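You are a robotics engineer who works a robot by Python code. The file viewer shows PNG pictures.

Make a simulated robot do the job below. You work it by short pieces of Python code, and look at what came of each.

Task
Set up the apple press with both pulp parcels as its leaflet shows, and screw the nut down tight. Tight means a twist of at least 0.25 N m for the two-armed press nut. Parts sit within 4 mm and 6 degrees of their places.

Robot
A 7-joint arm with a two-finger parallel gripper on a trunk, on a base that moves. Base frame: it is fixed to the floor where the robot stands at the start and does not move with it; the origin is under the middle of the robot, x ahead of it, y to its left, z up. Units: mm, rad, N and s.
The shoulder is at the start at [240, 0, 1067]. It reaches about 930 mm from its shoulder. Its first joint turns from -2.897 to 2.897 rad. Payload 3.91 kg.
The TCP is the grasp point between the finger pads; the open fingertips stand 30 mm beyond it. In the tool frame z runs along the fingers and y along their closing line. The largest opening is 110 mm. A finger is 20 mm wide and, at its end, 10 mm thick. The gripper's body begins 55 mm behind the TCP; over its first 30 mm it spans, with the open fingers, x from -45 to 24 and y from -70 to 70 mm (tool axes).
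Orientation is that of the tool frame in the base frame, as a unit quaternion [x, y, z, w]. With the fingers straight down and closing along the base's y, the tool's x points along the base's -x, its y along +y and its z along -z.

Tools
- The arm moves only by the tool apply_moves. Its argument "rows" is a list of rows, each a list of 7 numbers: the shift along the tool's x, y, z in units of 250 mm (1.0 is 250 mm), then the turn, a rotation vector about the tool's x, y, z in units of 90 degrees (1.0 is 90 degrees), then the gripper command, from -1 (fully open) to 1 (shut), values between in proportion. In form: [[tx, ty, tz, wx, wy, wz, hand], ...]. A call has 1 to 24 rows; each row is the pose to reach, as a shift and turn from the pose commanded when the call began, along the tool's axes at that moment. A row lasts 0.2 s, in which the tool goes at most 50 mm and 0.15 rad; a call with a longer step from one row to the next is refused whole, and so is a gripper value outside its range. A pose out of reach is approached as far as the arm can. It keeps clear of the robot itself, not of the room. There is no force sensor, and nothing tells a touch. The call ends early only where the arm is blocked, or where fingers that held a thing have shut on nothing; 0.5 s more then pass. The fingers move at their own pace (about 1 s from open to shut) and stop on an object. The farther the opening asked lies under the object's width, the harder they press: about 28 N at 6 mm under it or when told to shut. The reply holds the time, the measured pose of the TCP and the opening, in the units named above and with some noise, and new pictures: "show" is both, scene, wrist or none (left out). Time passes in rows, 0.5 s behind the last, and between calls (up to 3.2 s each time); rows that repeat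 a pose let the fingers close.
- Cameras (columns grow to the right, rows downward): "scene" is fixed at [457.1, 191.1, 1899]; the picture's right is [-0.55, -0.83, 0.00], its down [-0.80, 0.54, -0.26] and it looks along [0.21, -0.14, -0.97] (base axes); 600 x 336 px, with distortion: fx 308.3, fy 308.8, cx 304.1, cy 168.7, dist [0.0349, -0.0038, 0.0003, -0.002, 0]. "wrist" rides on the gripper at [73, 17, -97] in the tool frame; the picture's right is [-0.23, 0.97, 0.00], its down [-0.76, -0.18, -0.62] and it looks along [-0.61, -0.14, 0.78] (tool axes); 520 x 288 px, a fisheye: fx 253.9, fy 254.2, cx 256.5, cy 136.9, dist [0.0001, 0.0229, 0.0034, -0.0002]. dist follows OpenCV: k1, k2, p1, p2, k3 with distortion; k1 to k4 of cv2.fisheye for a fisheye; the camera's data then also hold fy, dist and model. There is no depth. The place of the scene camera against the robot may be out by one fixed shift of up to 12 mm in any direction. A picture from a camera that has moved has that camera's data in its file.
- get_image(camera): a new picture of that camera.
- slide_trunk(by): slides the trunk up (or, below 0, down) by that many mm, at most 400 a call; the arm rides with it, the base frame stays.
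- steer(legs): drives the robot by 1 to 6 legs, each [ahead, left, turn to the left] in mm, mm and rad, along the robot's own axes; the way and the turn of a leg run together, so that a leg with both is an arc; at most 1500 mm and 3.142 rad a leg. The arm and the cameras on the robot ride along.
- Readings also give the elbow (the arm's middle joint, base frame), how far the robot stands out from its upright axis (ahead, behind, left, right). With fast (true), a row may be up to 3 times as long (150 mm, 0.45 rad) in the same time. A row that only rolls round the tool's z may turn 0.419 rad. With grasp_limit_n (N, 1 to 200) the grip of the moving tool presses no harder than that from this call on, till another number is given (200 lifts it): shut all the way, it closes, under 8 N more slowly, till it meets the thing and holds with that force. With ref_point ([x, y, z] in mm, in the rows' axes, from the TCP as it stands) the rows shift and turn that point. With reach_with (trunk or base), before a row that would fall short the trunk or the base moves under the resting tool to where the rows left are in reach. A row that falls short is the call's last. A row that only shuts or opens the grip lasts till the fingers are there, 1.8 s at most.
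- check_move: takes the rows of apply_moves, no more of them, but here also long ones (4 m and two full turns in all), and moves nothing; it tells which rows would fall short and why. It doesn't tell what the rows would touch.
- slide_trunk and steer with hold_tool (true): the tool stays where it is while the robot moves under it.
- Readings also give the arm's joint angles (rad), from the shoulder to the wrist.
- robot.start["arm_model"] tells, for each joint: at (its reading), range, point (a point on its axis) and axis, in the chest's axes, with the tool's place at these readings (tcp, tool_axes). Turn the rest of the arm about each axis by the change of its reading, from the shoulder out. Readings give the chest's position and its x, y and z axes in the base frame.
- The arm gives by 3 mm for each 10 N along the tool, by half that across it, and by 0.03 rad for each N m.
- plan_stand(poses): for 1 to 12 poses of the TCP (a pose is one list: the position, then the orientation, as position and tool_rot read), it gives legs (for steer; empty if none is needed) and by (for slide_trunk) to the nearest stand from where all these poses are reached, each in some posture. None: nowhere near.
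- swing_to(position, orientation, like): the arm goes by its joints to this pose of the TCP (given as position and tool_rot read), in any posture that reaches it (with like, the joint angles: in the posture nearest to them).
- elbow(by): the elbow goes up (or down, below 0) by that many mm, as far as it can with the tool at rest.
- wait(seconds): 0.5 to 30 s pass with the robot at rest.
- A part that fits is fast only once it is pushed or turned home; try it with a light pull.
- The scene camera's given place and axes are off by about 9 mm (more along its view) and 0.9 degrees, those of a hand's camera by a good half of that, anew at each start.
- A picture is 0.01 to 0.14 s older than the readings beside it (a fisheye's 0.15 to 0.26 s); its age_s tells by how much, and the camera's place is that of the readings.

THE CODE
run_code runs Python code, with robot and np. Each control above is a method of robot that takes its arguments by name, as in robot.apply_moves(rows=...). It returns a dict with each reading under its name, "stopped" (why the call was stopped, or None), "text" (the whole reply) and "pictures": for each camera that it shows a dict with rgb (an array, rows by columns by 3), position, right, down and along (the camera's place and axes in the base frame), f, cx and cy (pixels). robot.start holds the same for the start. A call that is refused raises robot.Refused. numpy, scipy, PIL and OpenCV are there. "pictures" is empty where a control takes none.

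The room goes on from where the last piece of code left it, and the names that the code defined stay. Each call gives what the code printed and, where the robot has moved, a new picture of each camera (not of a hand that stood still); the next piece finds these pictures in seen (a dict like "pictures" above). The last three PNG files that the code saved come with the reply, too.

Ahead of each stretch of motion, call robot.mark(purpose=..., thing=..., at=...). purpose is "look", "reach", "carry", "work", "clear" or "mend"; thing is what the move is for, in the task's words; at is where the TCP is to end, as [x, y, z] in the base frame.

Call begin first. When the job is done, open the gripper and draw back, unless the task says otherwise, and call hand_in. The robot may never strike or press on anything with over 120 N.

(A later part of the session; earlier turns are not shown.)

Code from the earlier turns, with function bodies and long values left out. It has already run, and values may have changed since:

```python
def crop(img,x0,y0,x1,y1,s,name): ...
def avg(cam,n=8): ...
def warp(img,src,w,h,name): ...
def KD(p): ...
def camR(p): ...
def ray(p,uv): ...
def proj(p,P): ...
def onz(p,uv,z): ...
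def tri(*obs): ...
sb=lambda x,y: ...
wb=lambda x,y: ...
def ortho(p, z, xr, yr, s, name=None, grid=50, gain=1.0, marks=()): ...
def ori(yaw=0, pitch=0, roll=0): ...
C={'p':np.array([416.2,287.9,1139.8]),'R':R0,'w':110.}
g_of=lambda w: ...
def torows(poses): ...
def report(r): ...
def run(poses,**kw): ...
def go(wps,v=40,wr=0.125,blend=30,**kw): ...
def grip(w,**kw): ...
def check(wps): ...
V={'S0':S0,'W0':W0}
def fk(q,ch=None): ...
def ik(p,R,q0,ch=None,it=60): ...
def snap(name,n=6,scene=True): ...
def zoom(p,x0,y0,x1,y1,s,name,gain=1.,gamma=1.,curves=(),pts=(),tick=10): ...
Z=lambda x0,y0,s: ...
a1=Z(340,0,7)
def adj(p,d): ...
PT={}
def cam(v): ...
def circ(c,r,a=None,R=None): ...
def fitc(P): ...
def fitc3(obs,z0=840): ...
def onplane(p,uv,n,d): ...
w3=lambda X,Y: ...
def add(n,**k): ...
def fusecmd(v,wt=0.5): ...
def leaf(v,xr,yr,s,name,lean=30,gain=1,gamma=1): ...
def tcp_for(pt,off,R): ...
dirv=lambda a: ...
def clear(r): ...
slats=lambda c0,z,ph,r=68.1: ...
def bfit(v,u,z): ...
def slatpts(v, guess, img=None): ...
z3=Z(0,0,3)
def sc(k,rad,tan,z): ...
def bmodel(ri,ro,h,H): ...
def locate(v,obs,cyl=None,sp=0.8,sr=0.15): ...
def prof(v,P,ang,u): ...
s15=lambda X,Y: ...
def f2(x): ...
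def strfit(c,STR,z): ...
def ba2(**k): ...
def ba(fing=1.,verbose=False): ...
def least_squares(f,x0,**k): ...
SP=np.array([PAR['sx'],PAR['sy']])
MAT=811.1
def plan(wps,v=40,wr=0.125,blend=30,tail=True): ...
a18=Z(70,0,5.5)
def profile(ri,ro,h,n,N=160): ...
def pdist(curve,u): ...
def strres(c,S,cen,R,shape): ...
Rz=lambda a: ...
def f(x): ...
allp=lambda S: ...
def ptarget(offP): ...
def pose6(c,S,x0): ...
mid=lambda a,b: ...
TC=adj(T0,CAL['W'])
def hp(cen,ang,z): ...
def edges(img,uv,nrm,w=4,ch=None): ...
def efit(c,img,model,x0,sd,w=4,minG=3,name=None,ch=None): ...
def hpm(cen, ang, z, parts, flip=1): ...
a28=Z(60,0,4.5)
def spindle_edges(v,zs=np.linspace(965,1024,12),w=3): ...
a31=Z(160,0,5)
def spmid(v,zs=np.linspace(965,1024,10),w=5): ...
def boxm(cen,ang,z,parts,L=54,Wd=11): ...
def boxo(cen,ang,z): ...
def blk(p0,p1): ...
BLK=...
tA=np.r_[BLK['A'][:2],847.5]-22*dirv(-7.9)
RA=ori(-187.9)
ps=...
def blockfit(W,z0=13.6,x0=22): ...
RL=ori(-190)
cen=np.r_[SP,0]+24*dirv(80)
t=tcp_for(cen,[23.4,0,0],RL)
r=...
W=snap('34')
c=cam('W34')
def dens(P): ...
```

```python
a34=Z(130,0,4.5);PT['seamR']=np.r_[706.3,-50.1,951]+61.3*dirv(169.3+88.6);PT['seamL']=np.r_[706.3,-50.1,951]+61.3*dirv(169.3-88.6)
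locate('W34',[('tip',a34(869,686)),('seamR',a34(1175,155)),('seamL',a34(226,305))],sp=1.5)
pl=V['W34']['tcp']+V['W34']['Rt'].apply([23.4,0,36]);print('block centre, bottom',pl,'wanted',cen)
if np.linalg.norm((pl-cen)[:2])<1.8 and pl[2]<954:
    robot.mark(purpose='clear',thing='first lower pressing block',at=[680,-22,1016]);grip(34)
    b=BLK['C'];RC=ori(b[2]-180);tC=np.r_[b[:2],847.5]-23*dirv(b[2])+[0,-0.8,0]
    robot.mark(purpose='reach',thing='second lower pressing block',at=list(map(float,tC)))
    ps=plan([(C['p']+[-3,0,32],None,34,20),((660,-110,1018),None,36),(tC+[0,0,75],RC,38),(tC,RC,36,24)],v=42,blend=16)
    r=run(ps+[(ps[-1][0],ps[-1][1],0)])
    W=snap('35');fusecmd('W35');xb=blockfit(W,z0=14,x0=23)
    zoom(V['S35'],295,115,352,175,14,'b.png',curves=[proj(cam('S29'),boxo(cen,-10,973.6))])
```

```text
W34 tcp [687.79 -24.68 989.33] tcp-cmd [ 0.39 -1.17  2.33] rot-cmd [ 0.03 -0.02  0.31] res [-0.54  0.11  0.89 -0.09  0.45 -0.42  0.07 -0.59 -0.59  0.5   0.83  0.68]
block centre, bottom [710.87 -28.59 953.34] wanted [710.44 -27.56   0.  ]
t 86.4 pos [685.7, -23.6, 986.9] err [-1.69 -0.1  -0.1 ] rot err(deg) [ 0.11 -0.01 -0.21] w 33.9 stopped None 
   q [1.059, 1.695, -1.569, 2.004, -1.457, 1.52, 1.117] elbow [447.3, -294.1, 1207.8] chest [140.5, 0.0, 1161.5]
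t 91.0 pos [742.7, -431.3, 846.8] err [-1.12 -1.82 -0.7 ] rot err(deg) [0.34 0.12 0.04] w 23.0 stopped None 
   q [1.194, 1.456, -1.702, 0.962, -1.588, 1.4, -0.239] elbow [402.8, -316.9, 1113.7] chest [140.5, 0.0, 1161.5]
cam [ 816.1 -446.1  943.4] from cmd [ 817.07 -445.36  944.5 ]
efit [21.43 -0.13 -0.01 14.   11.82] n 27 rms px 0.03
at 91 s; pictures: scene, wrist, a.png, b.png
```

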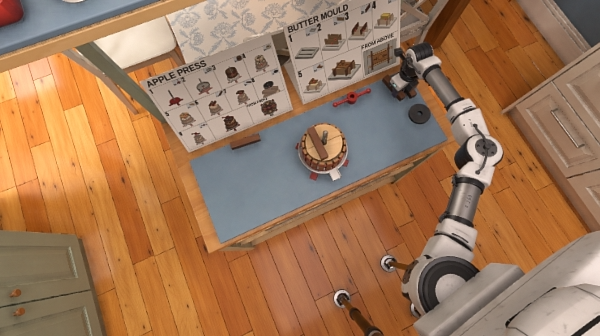

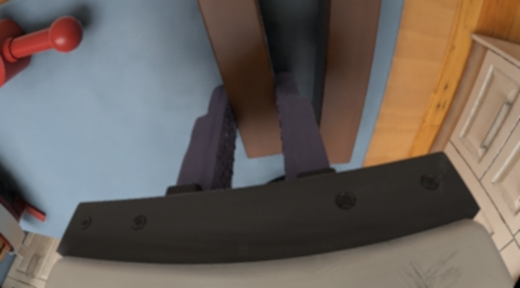

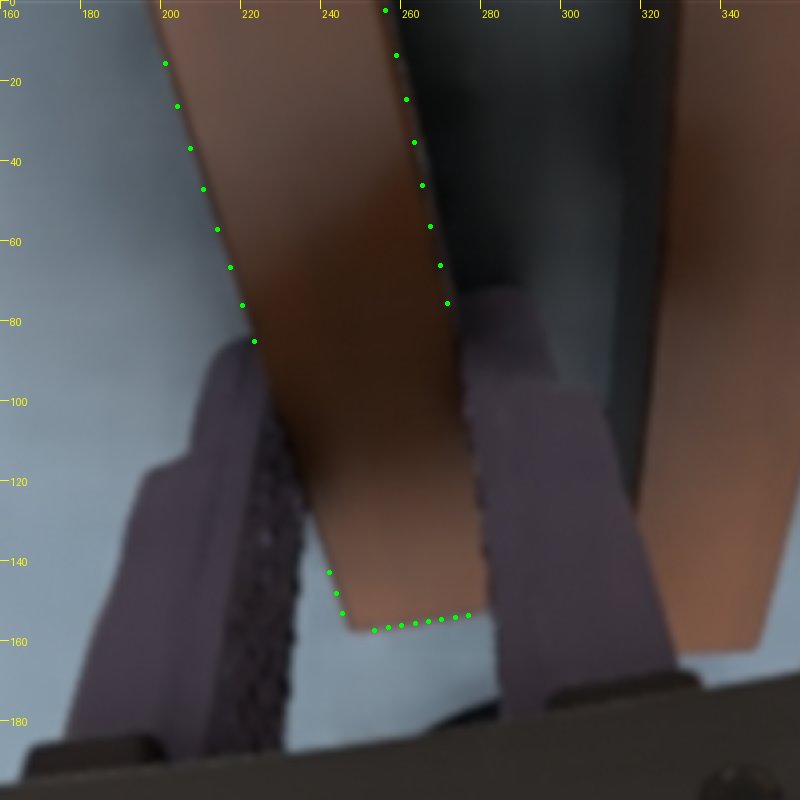

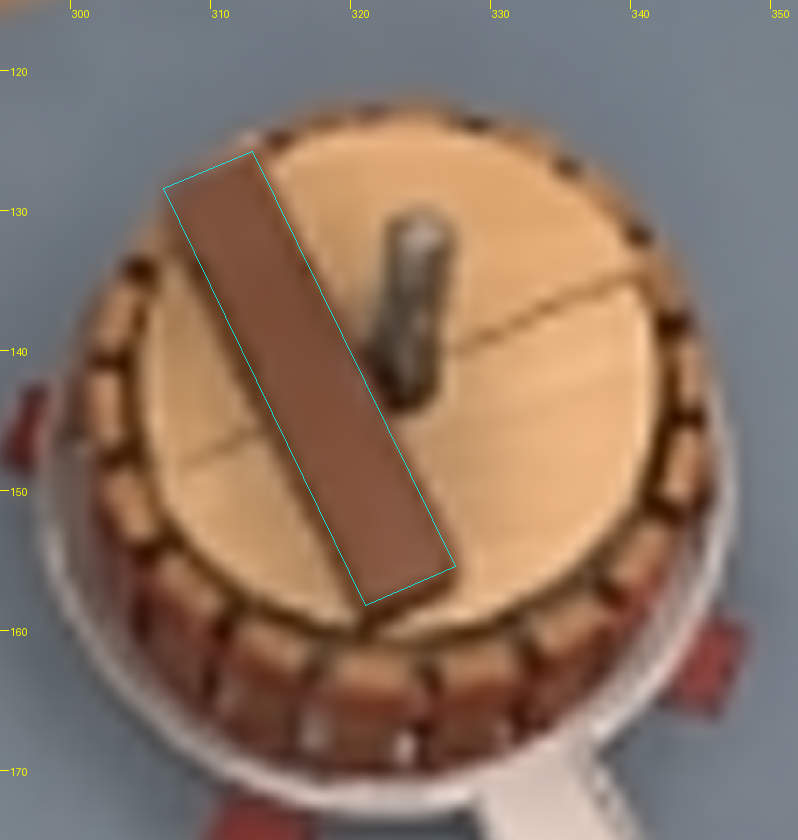

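```python
cen=np.r_[SP,0]-24*dirv(80);t=tcp_for(cen,[22,0,0],RL);t[2]=988.3
robot.mark(purpose='carry',thing='second lower pressing block across the half plates',at=list(map(float,t)))
r=go([(C['p']+[0,0,50],None,None,28),(t-130*dirv(80)+[-2,0,28],RL),(t-12*dirv(80)+[-1,0,22],RL,None,36),(t+[0,0,9],RL,None,14),(t,RL,None,8)],v=42,blend=20)
W=snap('36');fusecmd('W36');c=cam('W36')
zoom(W,50,0,380,200,4.5,'a.png',tick=20,curves=[proj(c,hp([704.4,-52.5],-10,951)),proj(c,hp([706.3,-50.1],169.3,951)),proj(c,circ([*SP,1036.5],4)),proj(c,dens(boxo(cen,-10,974.2))),proj(c,dens(boxo(cen+48*dirv(80),-10,974.2)))])
zoom(V['S36'],295,115,352,175,14,'b.png',curves=[proj(cam('S29'),boxo(cen,-10,974.2))])
```

```text
t 94.7 pos [679.2, -70.6, 989.3] err [-1.24  0.41  1.  ] rot err(deg) [-0.22  0.13  0.13] w 23.0 stopped None 
   q [1.168, 1.684, -1.555, 2.007, -1.461, 1.539, 1.011] elbow [412.6, -316.1, 1205.0] chest [139.6, 0.2, 1160.6]
cam [ 747.4  -99.  1085.4] from cmd [ 749.38 -100.43 1085.3 ]
at 95 s; pictures: scene, wrist, a.png, b.png
```

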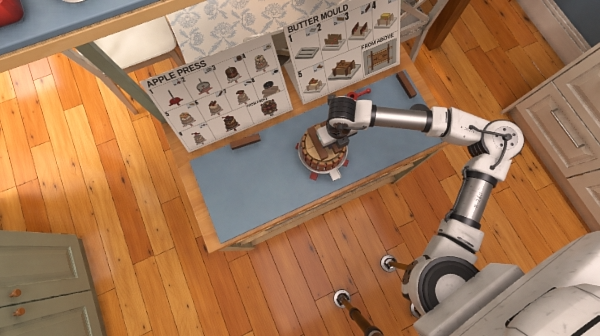

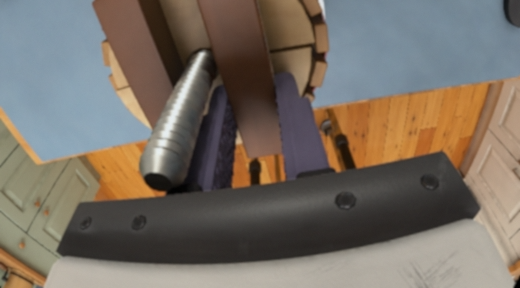

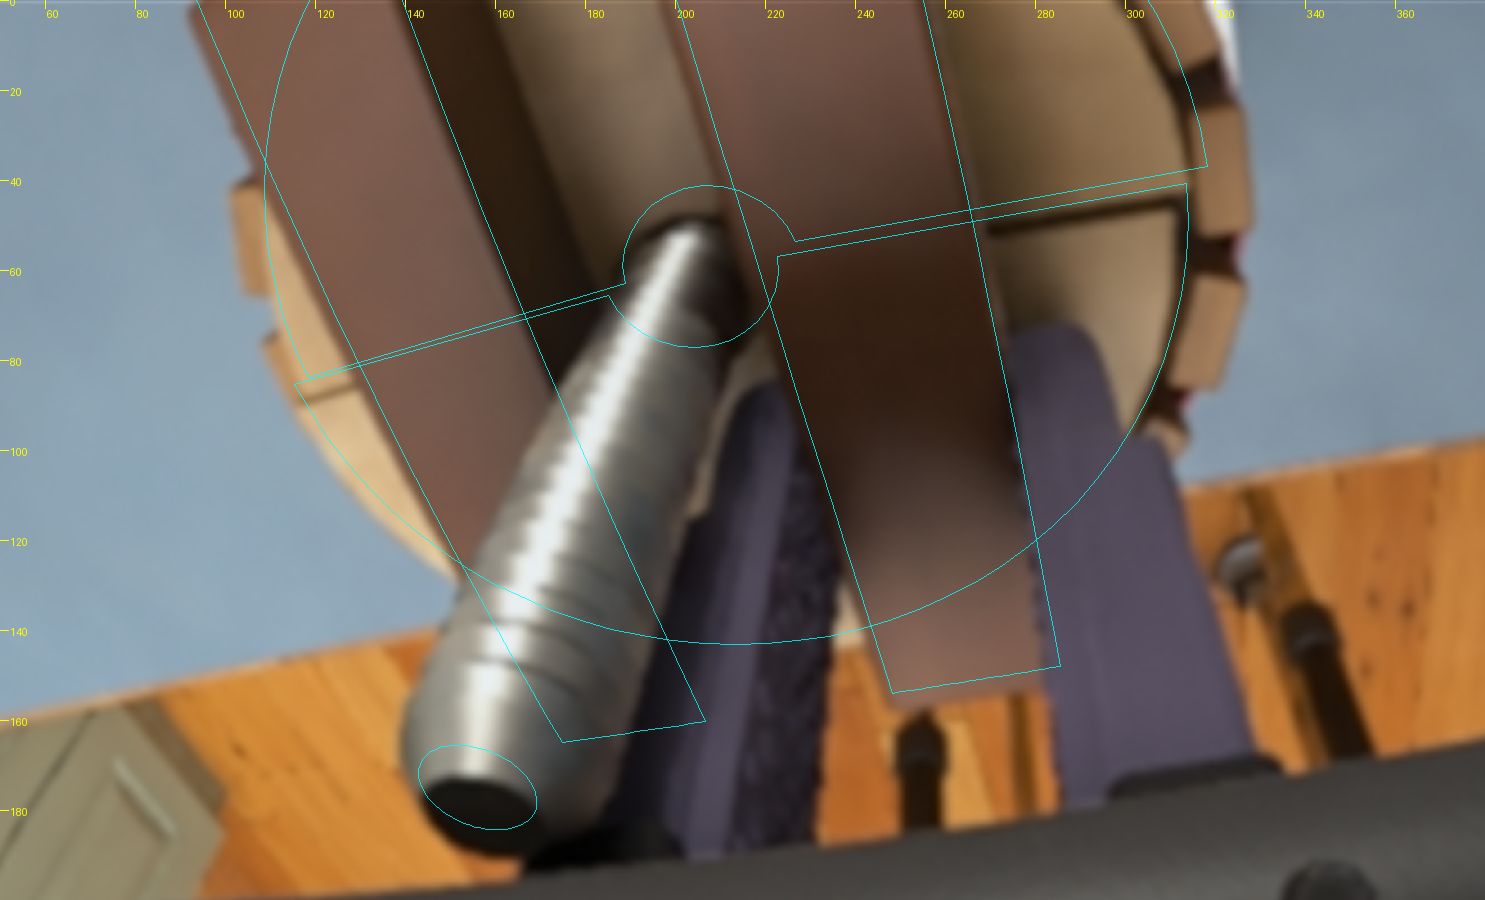

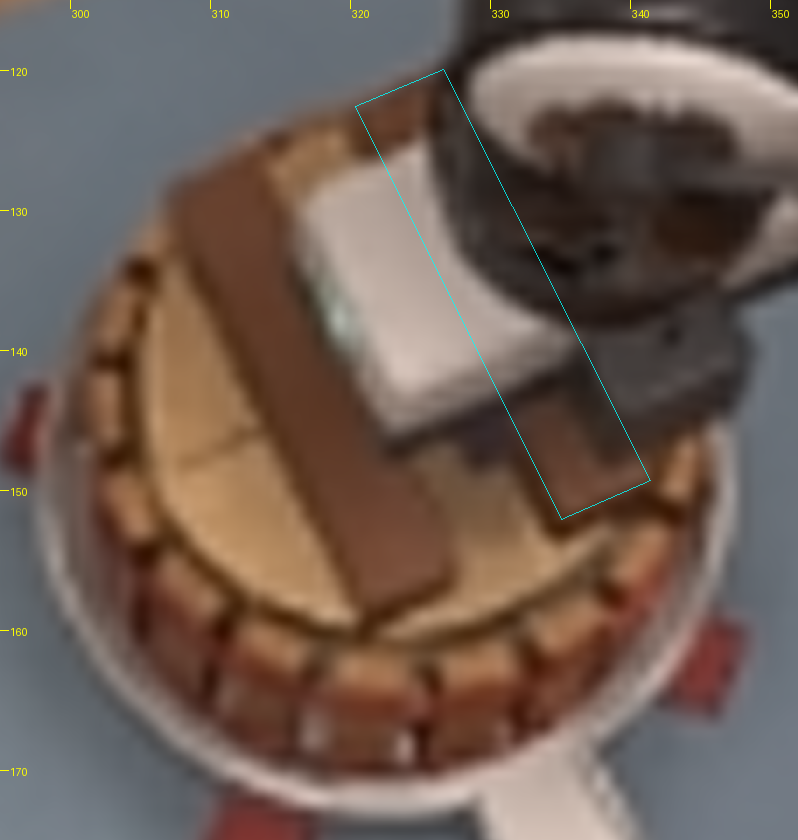

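```python
a36=Z(50,0,4.5)
locate('W36',[('tip',a36(477,816)),('seamR',a36(1177,206)),('seamL',a36(293,408))],sp=1.5)
pl=V['W36']['tcp']+V['W36']['Rt'].apply([21.8,0,36.5]);print('block centre, bottom',pl,'wanted',cen)
if np.linalg.norm((pl-cen)[:2])<2 and pl[2]<954:
    robot.mark(purpose='clear',thing='second lower pressing block',at=[676,-72,1018]);grip(33)
    b=BLK['D'];RD=ori(b[2]-180);tD=np.r_[b[:2],847.5]-24*dirv(b[2])+[0,-0.5,0]
    robot.mark(purpose='reach',thing='first upper pressing block',at=list(map(float,tD)))
    ps=plan([(C['p']+[-3,0,31],None,33,20),((672,-150,1015),None,38),(tD+[0,0,70],RD,40),(tD,RD,38,24)],v=42,blend=16)
    r=run(ps+[(ps[-1][0],ps[-1][1],0)])
    W=snap('37');fusecmd('W37');xb=blockfit(W,z0=14,x0=23)
    zoom(V['S37'],295,115,352,175,14,'b.png',curves=[proj(cam('S29'),boxo(np.r_[SP,0]+s*24*dirv(80),-10,974.4)) for s in(1,-1)])
```

```text
W36 tcp [680.75 -71.95 988.56] tcp-cmd [ 0.31 -0.93  0.26] rot-cmd [-0.3   0.04  0.06] res [-0.26  0.59 -0.19 -0.06  0.85 -1.47  0.41 -1.27 -0.88  0.87  0.39  0.78]
block centre, bottom [702.19 -75.91 952.07] wanted [702.1  -74.84   0.  ]
t 95.5 pos [679.8, -71.0, 987.7] err [-0.64  0.01 -0.6 ] rot err(deg) [-0.22  0.13  0.13] w 33.1 stopped None 
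   q [1.168, 1.684, -1.559, 2.007, -1.463, 1.538, 1.011] elbow [411.5, -312.4, 1201.5] chest [139.6, 0.2, 1160.5]
t 99.9 pos [725.7, -475.6, 848.0] err [-1.23 -0.28  0.5 ] rot err(deg) [ 0.11 -0.01 -0.18] w 23.3 stopped None 
   q [1.183, 1.443, -1.682, 0.81, -1.585, 1.403, -0.213] elbow [408.4, -317.5, 1115.4] chest [139.0, -0.2, 1163.7]
cam [ 796.6 -504.   944.5] from cmd [ 796.6  -502.98  944.5 ]
efit [21.94 -0.25 -0.54 14.   11.73] n 26 rms px 0.29
at 100 s; pictures: scene, wrist, a.png, b.png
```

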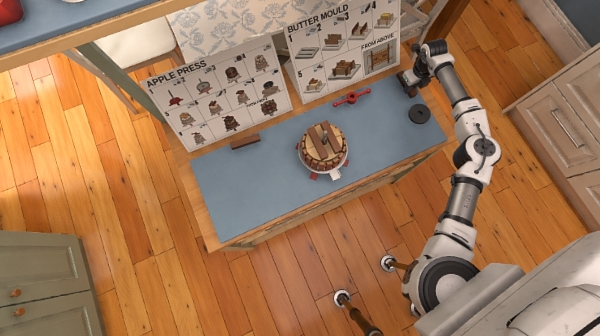

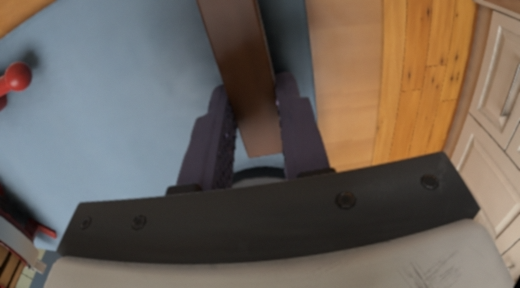

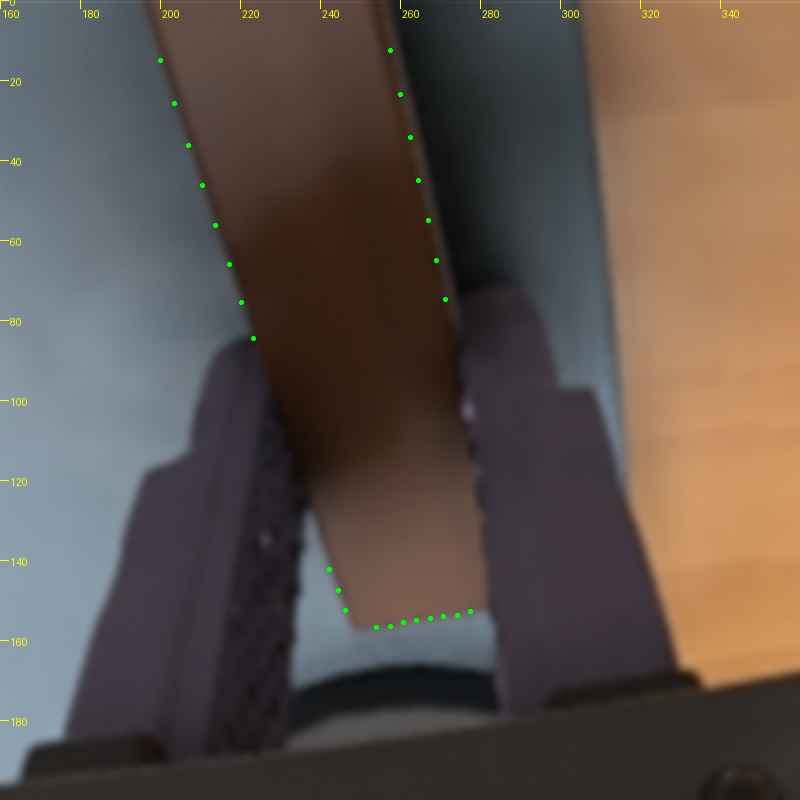

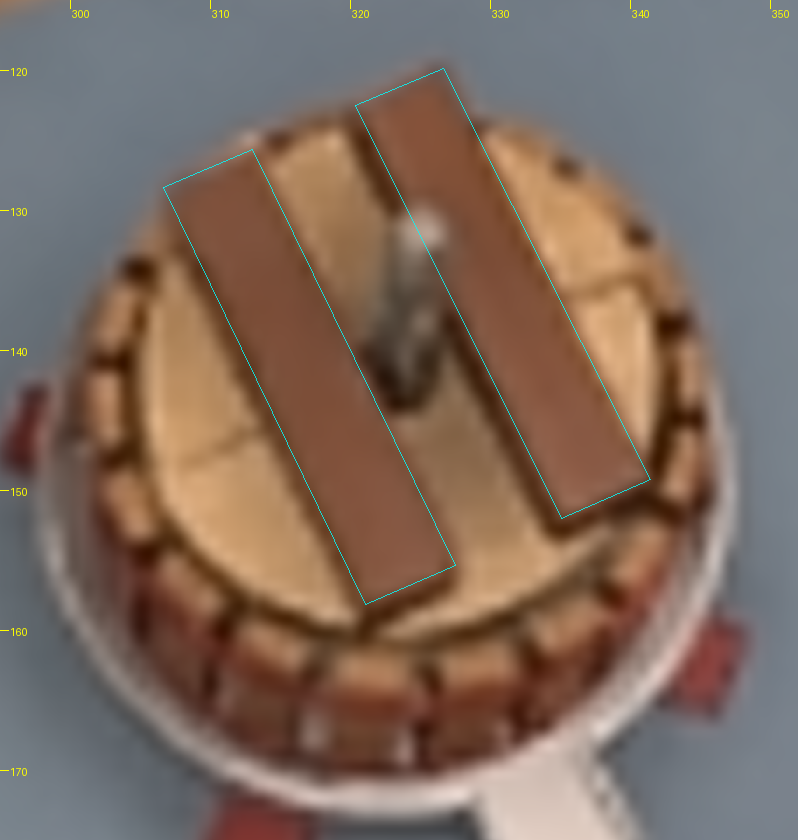

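```python
RU=ori(-100);cen=np.r_[SP,0]-24*dirv(-10);t=tcp_for(cen,[22.3,0,0],RU);t[2]=1011.4
C['p']=C['p']+[0,-0.4,0]
robot.mark(purpose='carry',thing='first upper pressing block across the lower ones',at=list(map(float,t)))
r=go([(C['p']+[0,0,50],None,None,28),(t-150*dirv(80)-22*dirv(-10)+[0,0,28],RU),(t-18*dirv(-10)-6*dirv(80)+[0,0,22],RU,None,36),(t+[0,0,9],RU,None,14),(t,RU,None,8)],v=42,wr=0.145,blend=20)
W=snap('38');fusecmd('W38');c=cam('W38')
LOW=[np.r_[SP,0]+s*24*dirv(80)+[0.2,-1,0] for s in(1,-1)]
zoom(W,110,0,440,200,4.5,'a.png',tick=20,curves=[proj(c,circ([*SP,1036.5],4)),proj(c,dens(boxo(cen,80,997.4)))]+[proj(c,dens(boxo(q,-10,974.5))) for q in LOW],pts=proj(c,[PT['ballL'],PT['nut'],PT['ballR']]))
zoom(V['S38'],295,115,352,175,14,'b.png',curves=[proj(cam('S29'),boxo(cen,80,997.4))])
```

```text
t 104.5 pos [677.7, -70.0, 1014.0] err [-1.06 -1.01  2.6 ] rot err(deg) [-0.01 -0.16 -0.14] w 22.9 stopped None 
   q [1.171, 1.705, -1.503, 2.009, -1.422, 1.573, -0.553] elbow [409.7, -314.7, 1211.9] chest [138.9, -0.6, 1160.7]
cam [ 706.7    0.4 1110.6] from cmd [ 708.18   -0.05 1108.4 ]
at 105 s; pictures: scene, wrist, a.png, b.png
```

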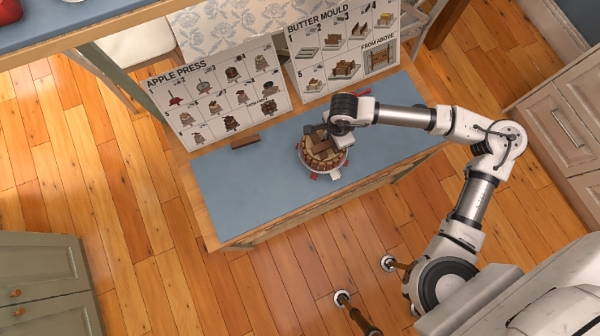

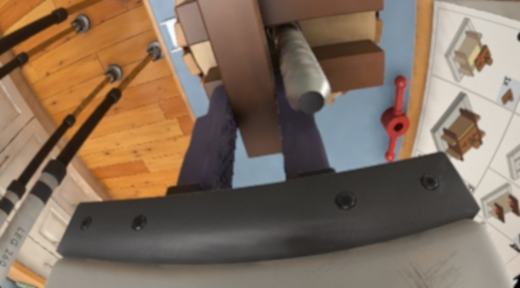

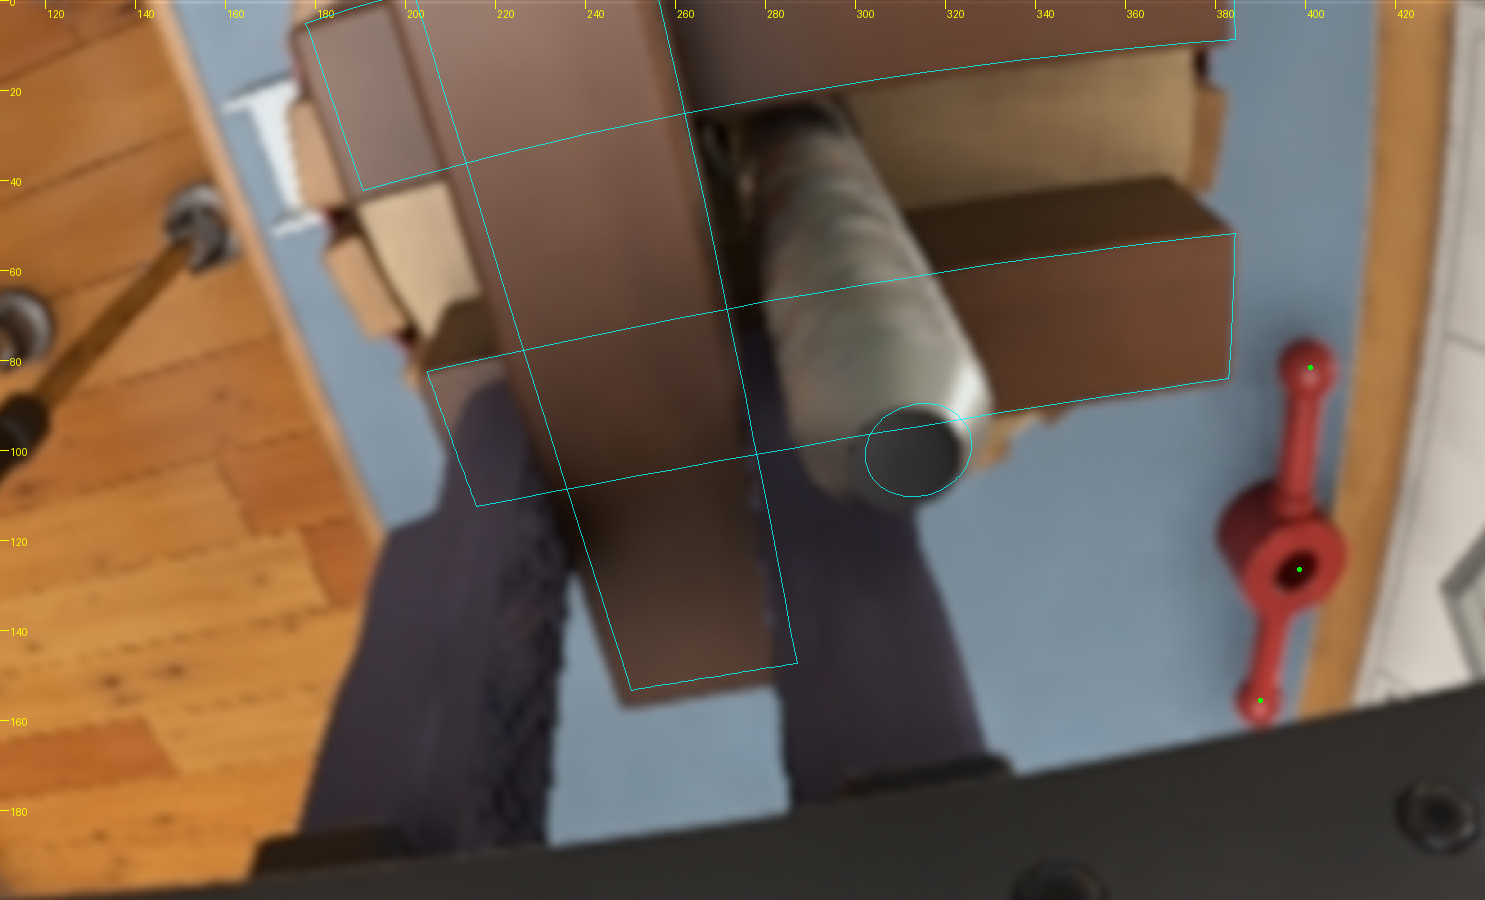

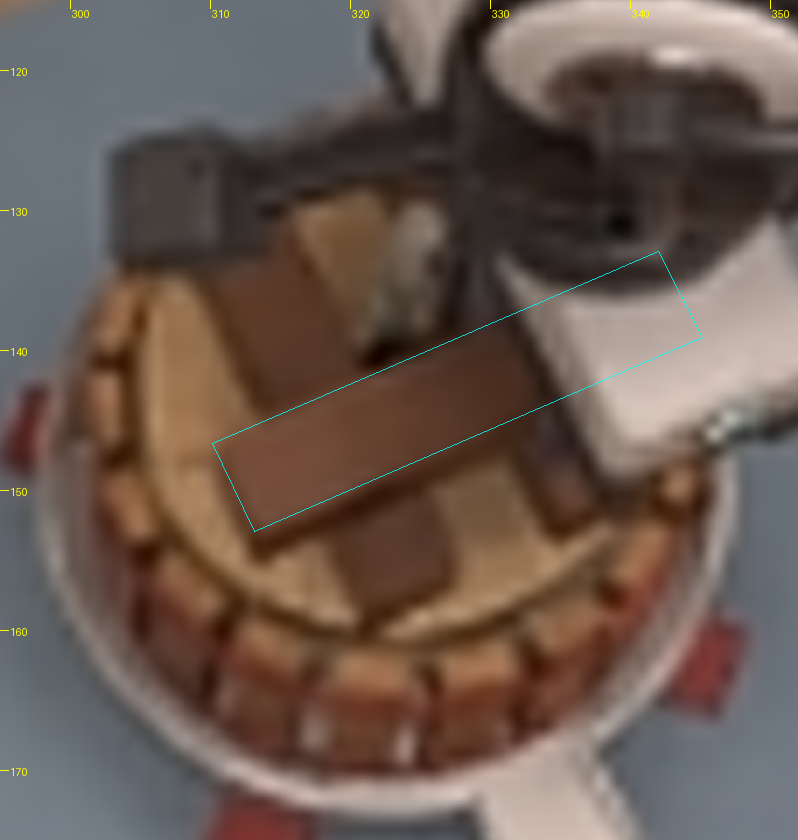

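```python
a38=Z(110,0,4.5)
locate('W38',[('tip',a38(908,455)),('ballL',a38(1307,368)),('nut',a38(1296,570)),('ballR',a38(1258,704))],sp=1.5)
pl=V['W38']['tcp']+V['W38']['Rt'].apply([22.2,0,36.5]);print('block centre, bottom',pl,'wanted',cen);UP=[pl]
if np.linalg.norm((pl-cen)[:2])<2 and pl[2]<979:
    robot.mark(purpose='clear',thing='first upper pressing block',at=[678,-72,1080]);grip(34)
    b=BLK['B'];RB=ori(b[2]-180);tB=np.r_[b[:2],847.5]-23*dirv(b[2])
    robot.mark(purpose='reach',thing='second upper pressing block',at=list(map(float,tB)))
    ps=plan([(C['p']+[-1,-3,74],None,34,28),((770,10,1080),None,38),(tB+[0,0,70],RB,40),(tB,RB,38,24)],v=42,blend=16)
    r=run(ps+[(ps[-1][0],ps[-1][1],0)]);clear(r)
    W=snap('39');fusecmd('W39');xb=blockfit(W,z0=14,x0=23)
    leaf('W39',(120,420),(0,130),5,'b.png',gamma=0.75)
```

```text
W38 tcp [ 678.44  -69.33 1013.58] tcp-cmd [-0.32 -0.34  2.18] rot-cmd [ 0.01 -0.23 -0.1 ] res [-0.   -0.02  0.22  0.42  0.1   0.4  -0.02 -0.99  0.5  -0.16 -0.02  0.22  0.28 -0.01]
block centre, bottom [682.48 -47.47 977.1 ] wanted [682.63 -47.03   0.  ]
t 105.3 pos [677.4, -70.4, 1011.9] err [-1.36 -1.41  0.5 ] rot err(deg) [ 0.    0.   -0.14] w 33.9 stopped None 
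   q [1.173, 1.702, -1.506, 2.009, -1.426, 1.571, -0.553] elbow [412.7, -316.0, 1212.2] chest [139.2, -0.6, 1160.4]
t 110.0 pos [894.0, 131.2, 847.6] err [-2.2   0.25  0.1 ] rot err(deg) [0.   0.   0.22] w 23.1 stopped None 
   q [0.265, 1.473, -1.738, 0.927, -1.55, 1.379, -0.644] elbow [592.9, -59.2, 1118.7] chest [139.3, -0.6, 1160.5]
forearm axis to spindle top 82.90451142773486 [-19.05  51.64  61.99] wrist [ 894.   131.2 1052.6]
cam [929.6 198.5 944.3] from cmd [931.61 197.01 944.5 ]
efit [23.48  0.02  0.08 14.   11.82] n 26 rms px 0.04
at 110 s; pictures: scene, wrist, a.png, b.png
```

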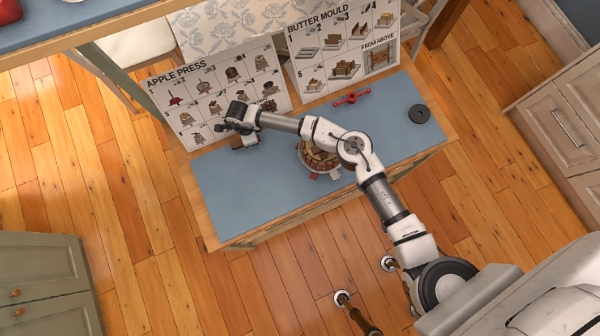

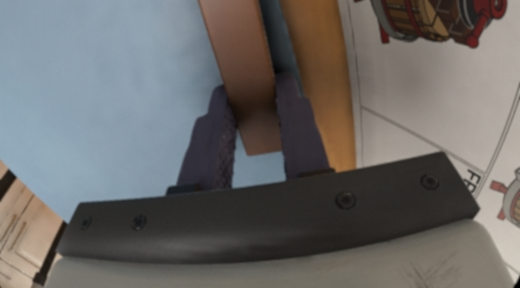

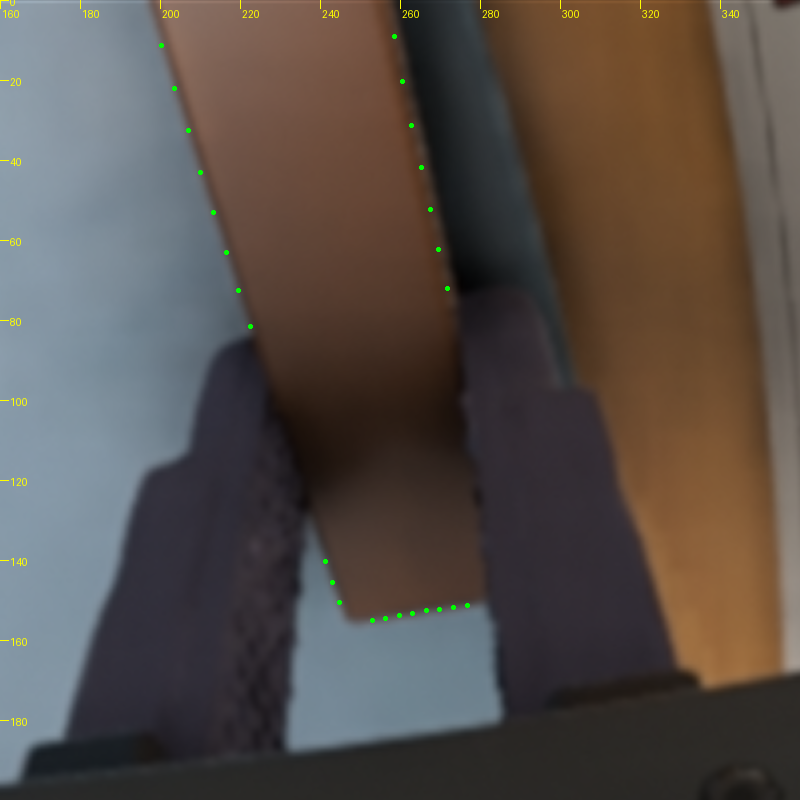

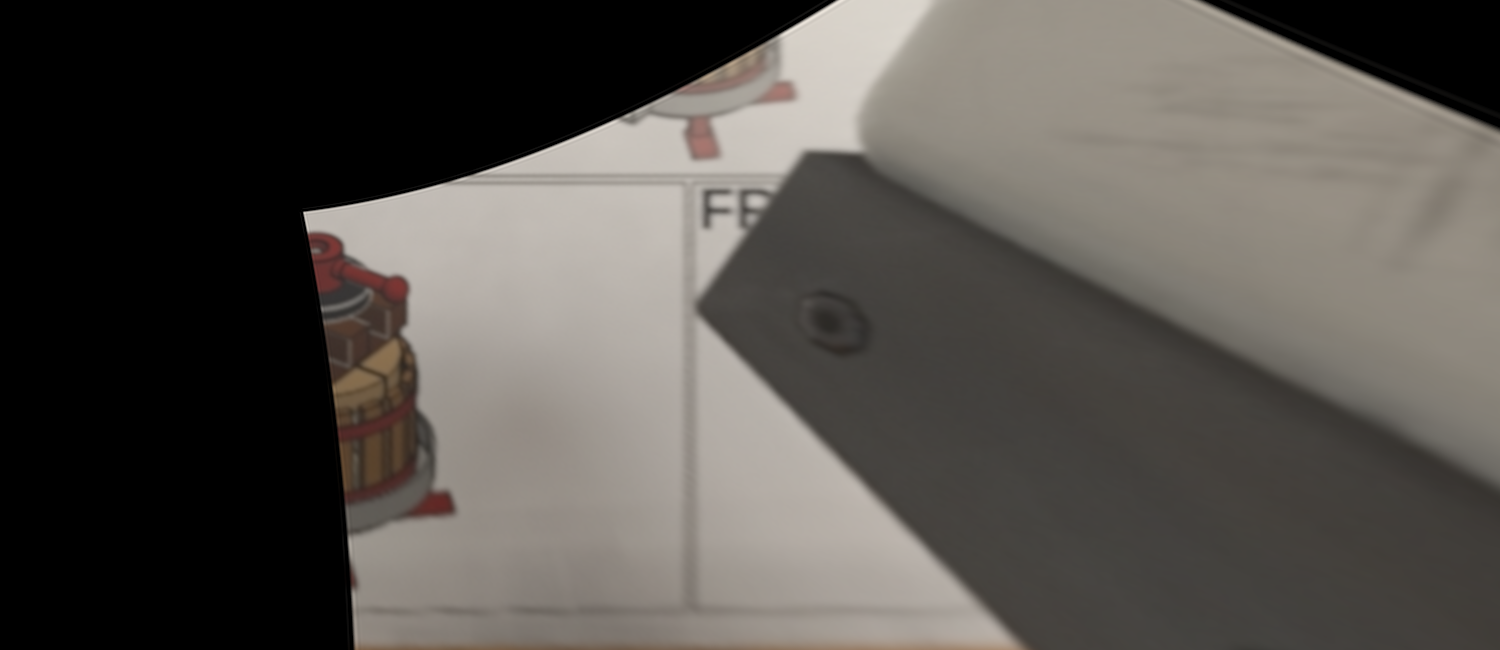

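```python
cen=np.r_[SP,0]+24*dirv(-10);t=tcp_for(cen,[23.7,0,0],RU);t[2]=1012.7
robot.mark(purpose='carry',thing='second upper pressing block across the lower ones',at=list(map(float,t)))
r=go([(C['p']+[0,0,50],None,None,28),(t+105*dirv(-10)+70*dirv(80)+[0,0,26],RU),(t+16*dirv(-10)+[0,0,22],RU,None,36),(t+[0,0,9],RU,None,14),(t,RU,None,8)],v=42,blend=20)
W=snap('40');fusecmd('W40');c=cam('W40')
zoom(W,60,0,400,200,4.5,'a.png',tick=20,curves=[proj(c,circ([*SP,1036.5],4)),proj(c,dens(boxo(cen,80,1000))),proj(c,dens(boxo(UP[0],80,1000)))]+[proj(c,dens(boxo(q,-10,976))) for q in LOW],pts=proj(c,[PT['ballL'],PT['nut'],PT['ballR']]))
zoom(V['S40'],295,115,352,175,14,'b.png',curves=[proj(cam('S29'),boxo(q,80,1000)) for q in(cen,UP[0])])
zoom(V['S39'],400,95,440,130,20,'c.png',tick=5,curves=[proj(cam('S39'),circ(PT['washer'],rr)) for rr in(9,37)])
```

```text
t 113.3 pos [724.6, -78.6, 1013.6] err [-1.19  0.11  0.9 ] rot err(deg) [ 0.09  0.07 -0.3 ] w 23.1 stopped None 
   q [1.086, 1.723, -1.541, 1.833, -1.415, 1.559, -0.644] elbow [432.6, -296.3, 1216.3] chest [140.0, -0.9, 1161.7]
cam [ 754.6  -10.2 1110.1] from cmd [ 755.21   -9.77 1109.7 ]
at 113 s; pictures: scene, wrist, a.png, b.png, c.png
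```

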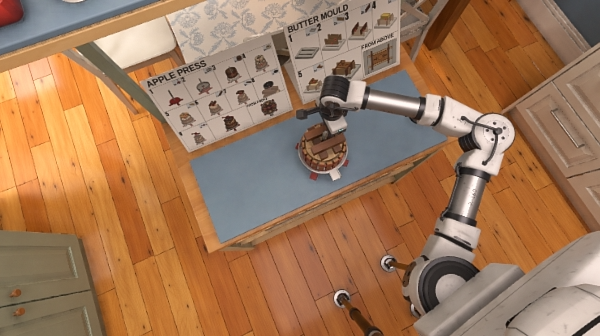

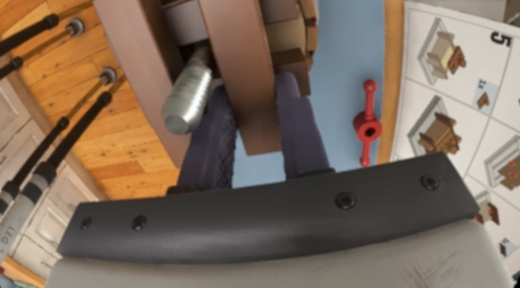

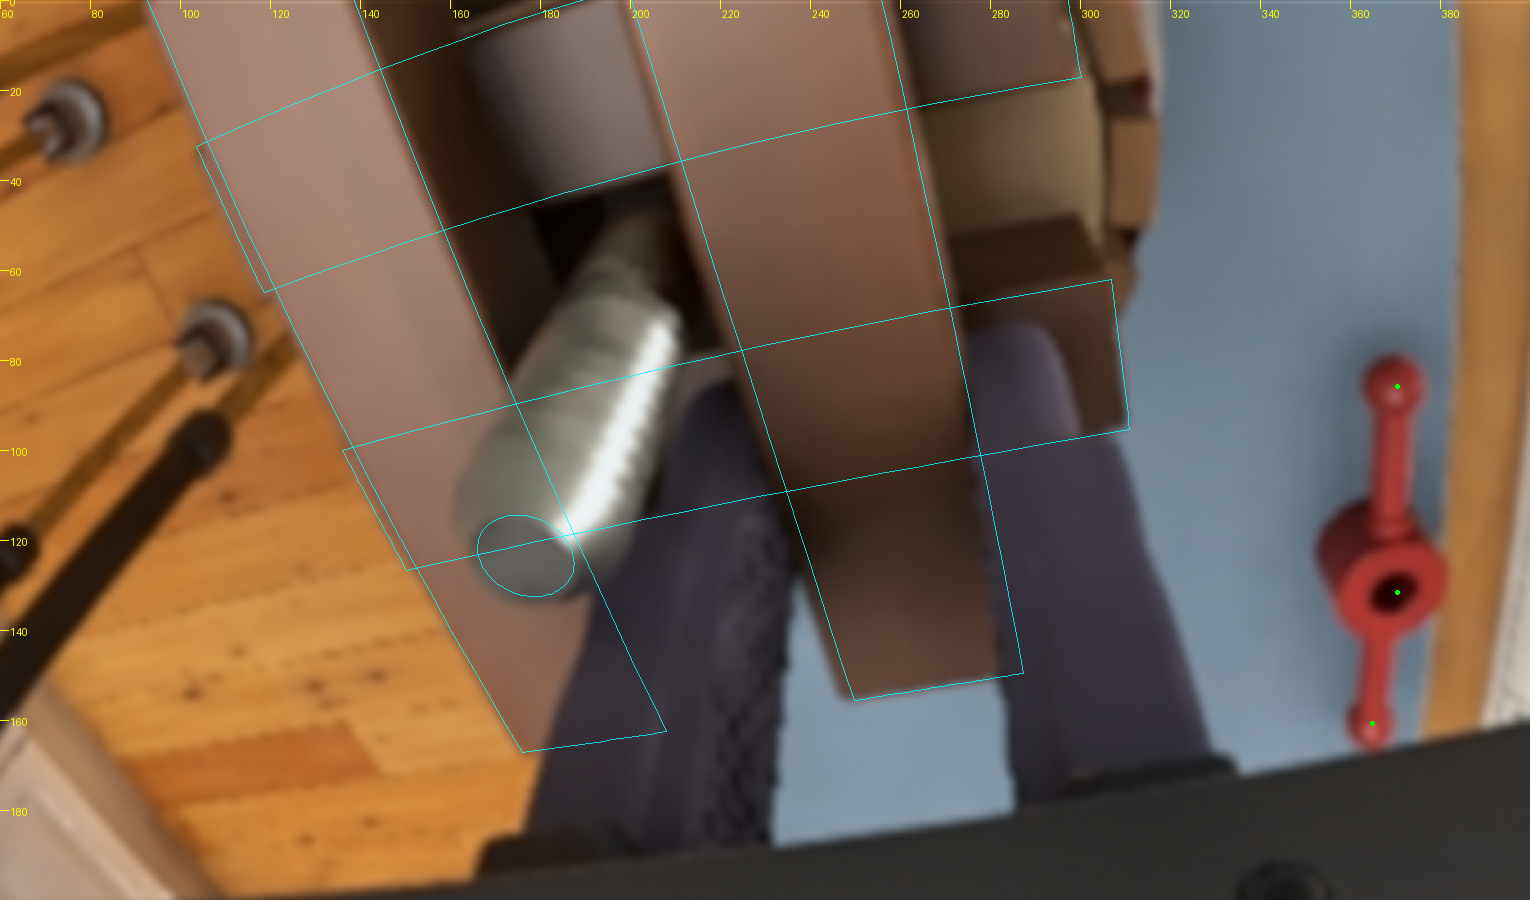

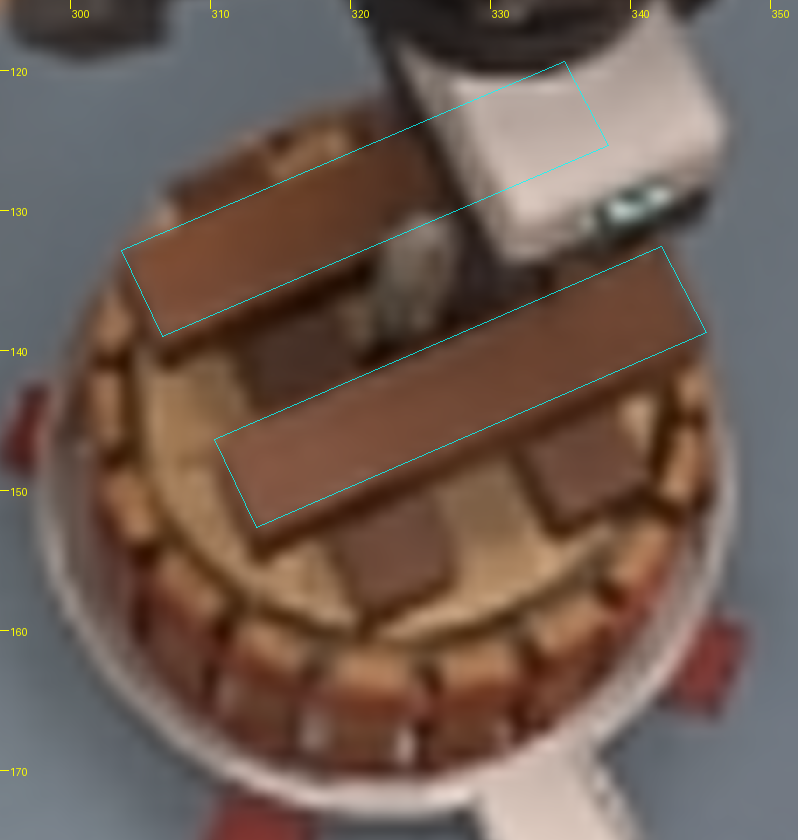

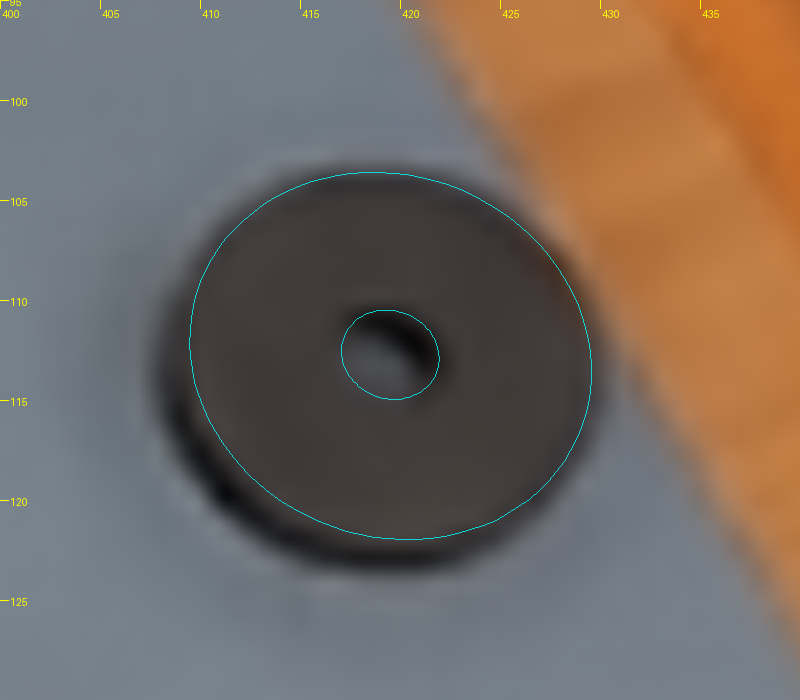

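```python
locate('W40',[('tip',a28(522,561)),('ballL',a28(1393,386)),('nut',a28(1393,593)),('ballR',a28(1369,726))],sp=1.5)
pl=V['W40']['tcp']+V['W40']['Rt'].apply([23.7,0,36.5]);print('block centre, bottom',pl,'wanted',cen);UP.append(pl);print(PT['washer'])
robot.mark(purpose='clear',thing='second upper pressing block',at=[725,-82,1044]);grip(33)
tW=np.r_[PT['washer'][:2]+[0,-1],843.6]
robot.mark(purpose='reach',thing='pressure washer',at=list(map(float,tW)))
ps=plan([(C['p']+[0,-3,31],None,33,20),((705,-170,1035),None,60),(tW+[0,0,60],RU,96),(tW,RU,94,22)],v=42,blend=16)
r=run(ps+[(ps[-1][0],ps[-1][1],0)])
W=snap('41');fusecmd('W41')
def ringm(x,parts):
    P=[];T=[]
    for rr,dz,a,b,n in parts:
        for q in np.linspace(a,b,n): P.append(np.r_[x[:2],x[2]+dz]+rr*dirv(q));T.append(dirv(q+90))
    return np.array(P),np.array(T)
xw,E=efit(TC,W['rgb'],lambda x:ringm(x,[(x[3],0,125,235,20),(x[4],0,0,340,18),(x[3],0,-70,70,20)]),[0,0,21,38,9.7],[4,1,2,1,1],w=5,minG=1)
zoom(W,150,0,370,190,6,'a.png',gamma=0.6,pts=E,curves=[proj(TC,circ(xw[:3],rr)) for rr in xw[3:]])
```

```text
W40 tcp [ 725.48  -78.32 1013.6 ] tcp-cmd [-0.31  0.38  0.9 ] rot-cmd [ 0.11 -0.06 -0.23] res [-0.13 -0.07  0.24  0.62  0.22  0.24  0.2  -0.84  0.25 -0.18 -0.44  0.08  0.55  0.08]
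block centre, bottom [729.73 -54.93 977.15] wanted [729.91 -55.37   0.  ]
[ 629.39 -443.58  823.15]
t 114.3 pos [724.9, -79.7, 1013.1] err [-0.89 -0.99  0.4 ] rot err(deg) [0.09 0.07 0.18] w 33.2 stopped None 
   q [1.087, 1.721, -1.543, 1.834, -1.417, 1.557, -0.653] elbow [432.6, -296.3, 1216.3] chest [140.1, -0.9, 1161.6]
t 119.2 pos [626.2, -445.5, 843.4] err [-3.19 -0.92 -0.2 ] rot err(deg) [ 0.16 -0.01  0.18] w 79.8 stopped None 
   q [1.543, 1.477, -1.747, 1.375, -1.627, 1.381, -1.553] elbow [283.8, -357.8, 1116.1] chest [139.4, 0.6, 1158.2]
cam [ 657.8 -375.7  939.5] from cmd [ 658.8  -375.64  940.6 ]
efit [ 0.3  -0.01 20.49 39.38  9.11] n 58 rms px 0.39
at 119 s; pictures: scene, wrist, a.png
```

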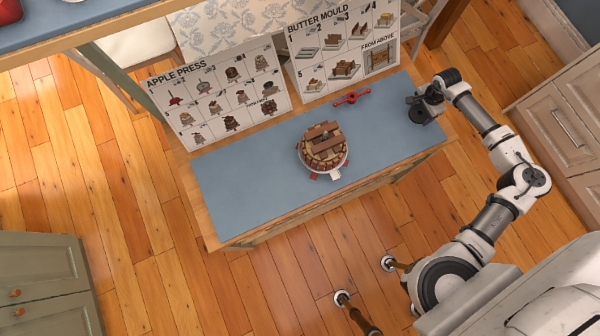

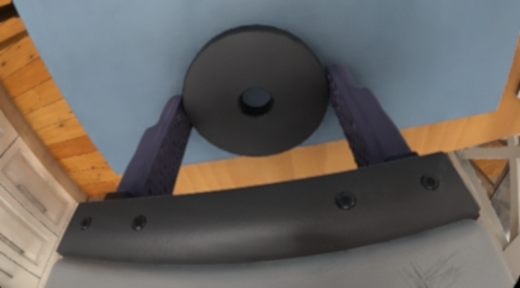

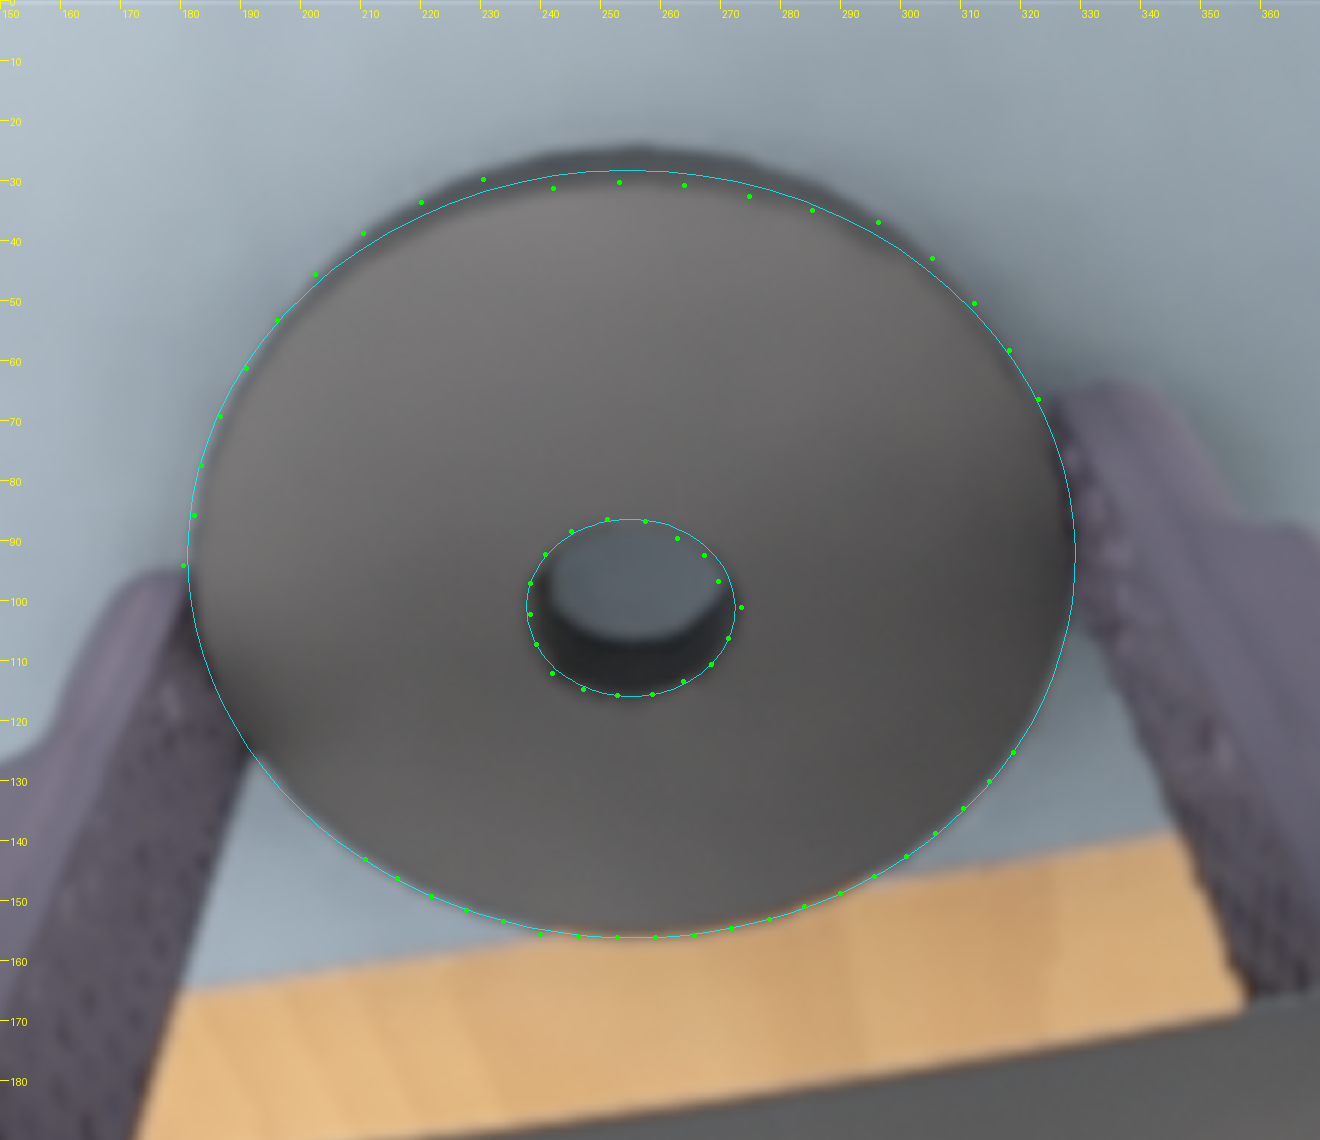

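```python
t=tcp_for(np.r_[SP,0],[-0.5,0,0],RU);t[2]=1033
C['p']=C['p']+[-0.4,0,0]
robot.mark(purpose='carry',thing='pressure washer onto the spindle',at=list(map(float,t)))
r=go([(C['p']+[0,0,40],None,None,20),(t+[-15,-130,48],RU),(t+[0,-6,52],RU,None,36),(t+[0,0,42],RU,None,12),(t+[0,0,32],RU,None,8)],v=40,blend=20)
W=snap('42');fusecmd('W42');c=cam('W42')
zoom(W,150,0,420,190,5.5,'a.png',gamma=0.7,curves=[proj(c,circ([*SP,1036.5],4)),proj(TC,circ(xw[:3],xw[3]))]+[proj(c,dens(boxo(q,80,1000))) for q in UP],pts=proj(c,[PT['ballL'],PT['nut'],PT['ballR']]))
```

```text
t 123.4 pos [705.1, -50.3, 1065.3] err [-1.26  0.41  0.3 ] rot err(deg) [ 0.07 -0.09  0.18] w 79.8 stopped None 
   q [1.08, 1.812, -1.464, 1.885, -1.307, 1.593, -0.578] elbow [438.5, -292.5, 1252.7] chest [141.2, -0.6, 1163.3]
cam [ 734.8   19.5 1161.5] from cmd [ 735.77   18.23 1162.  ]
at 123 s; pictures: scene, wrist, a.png
```

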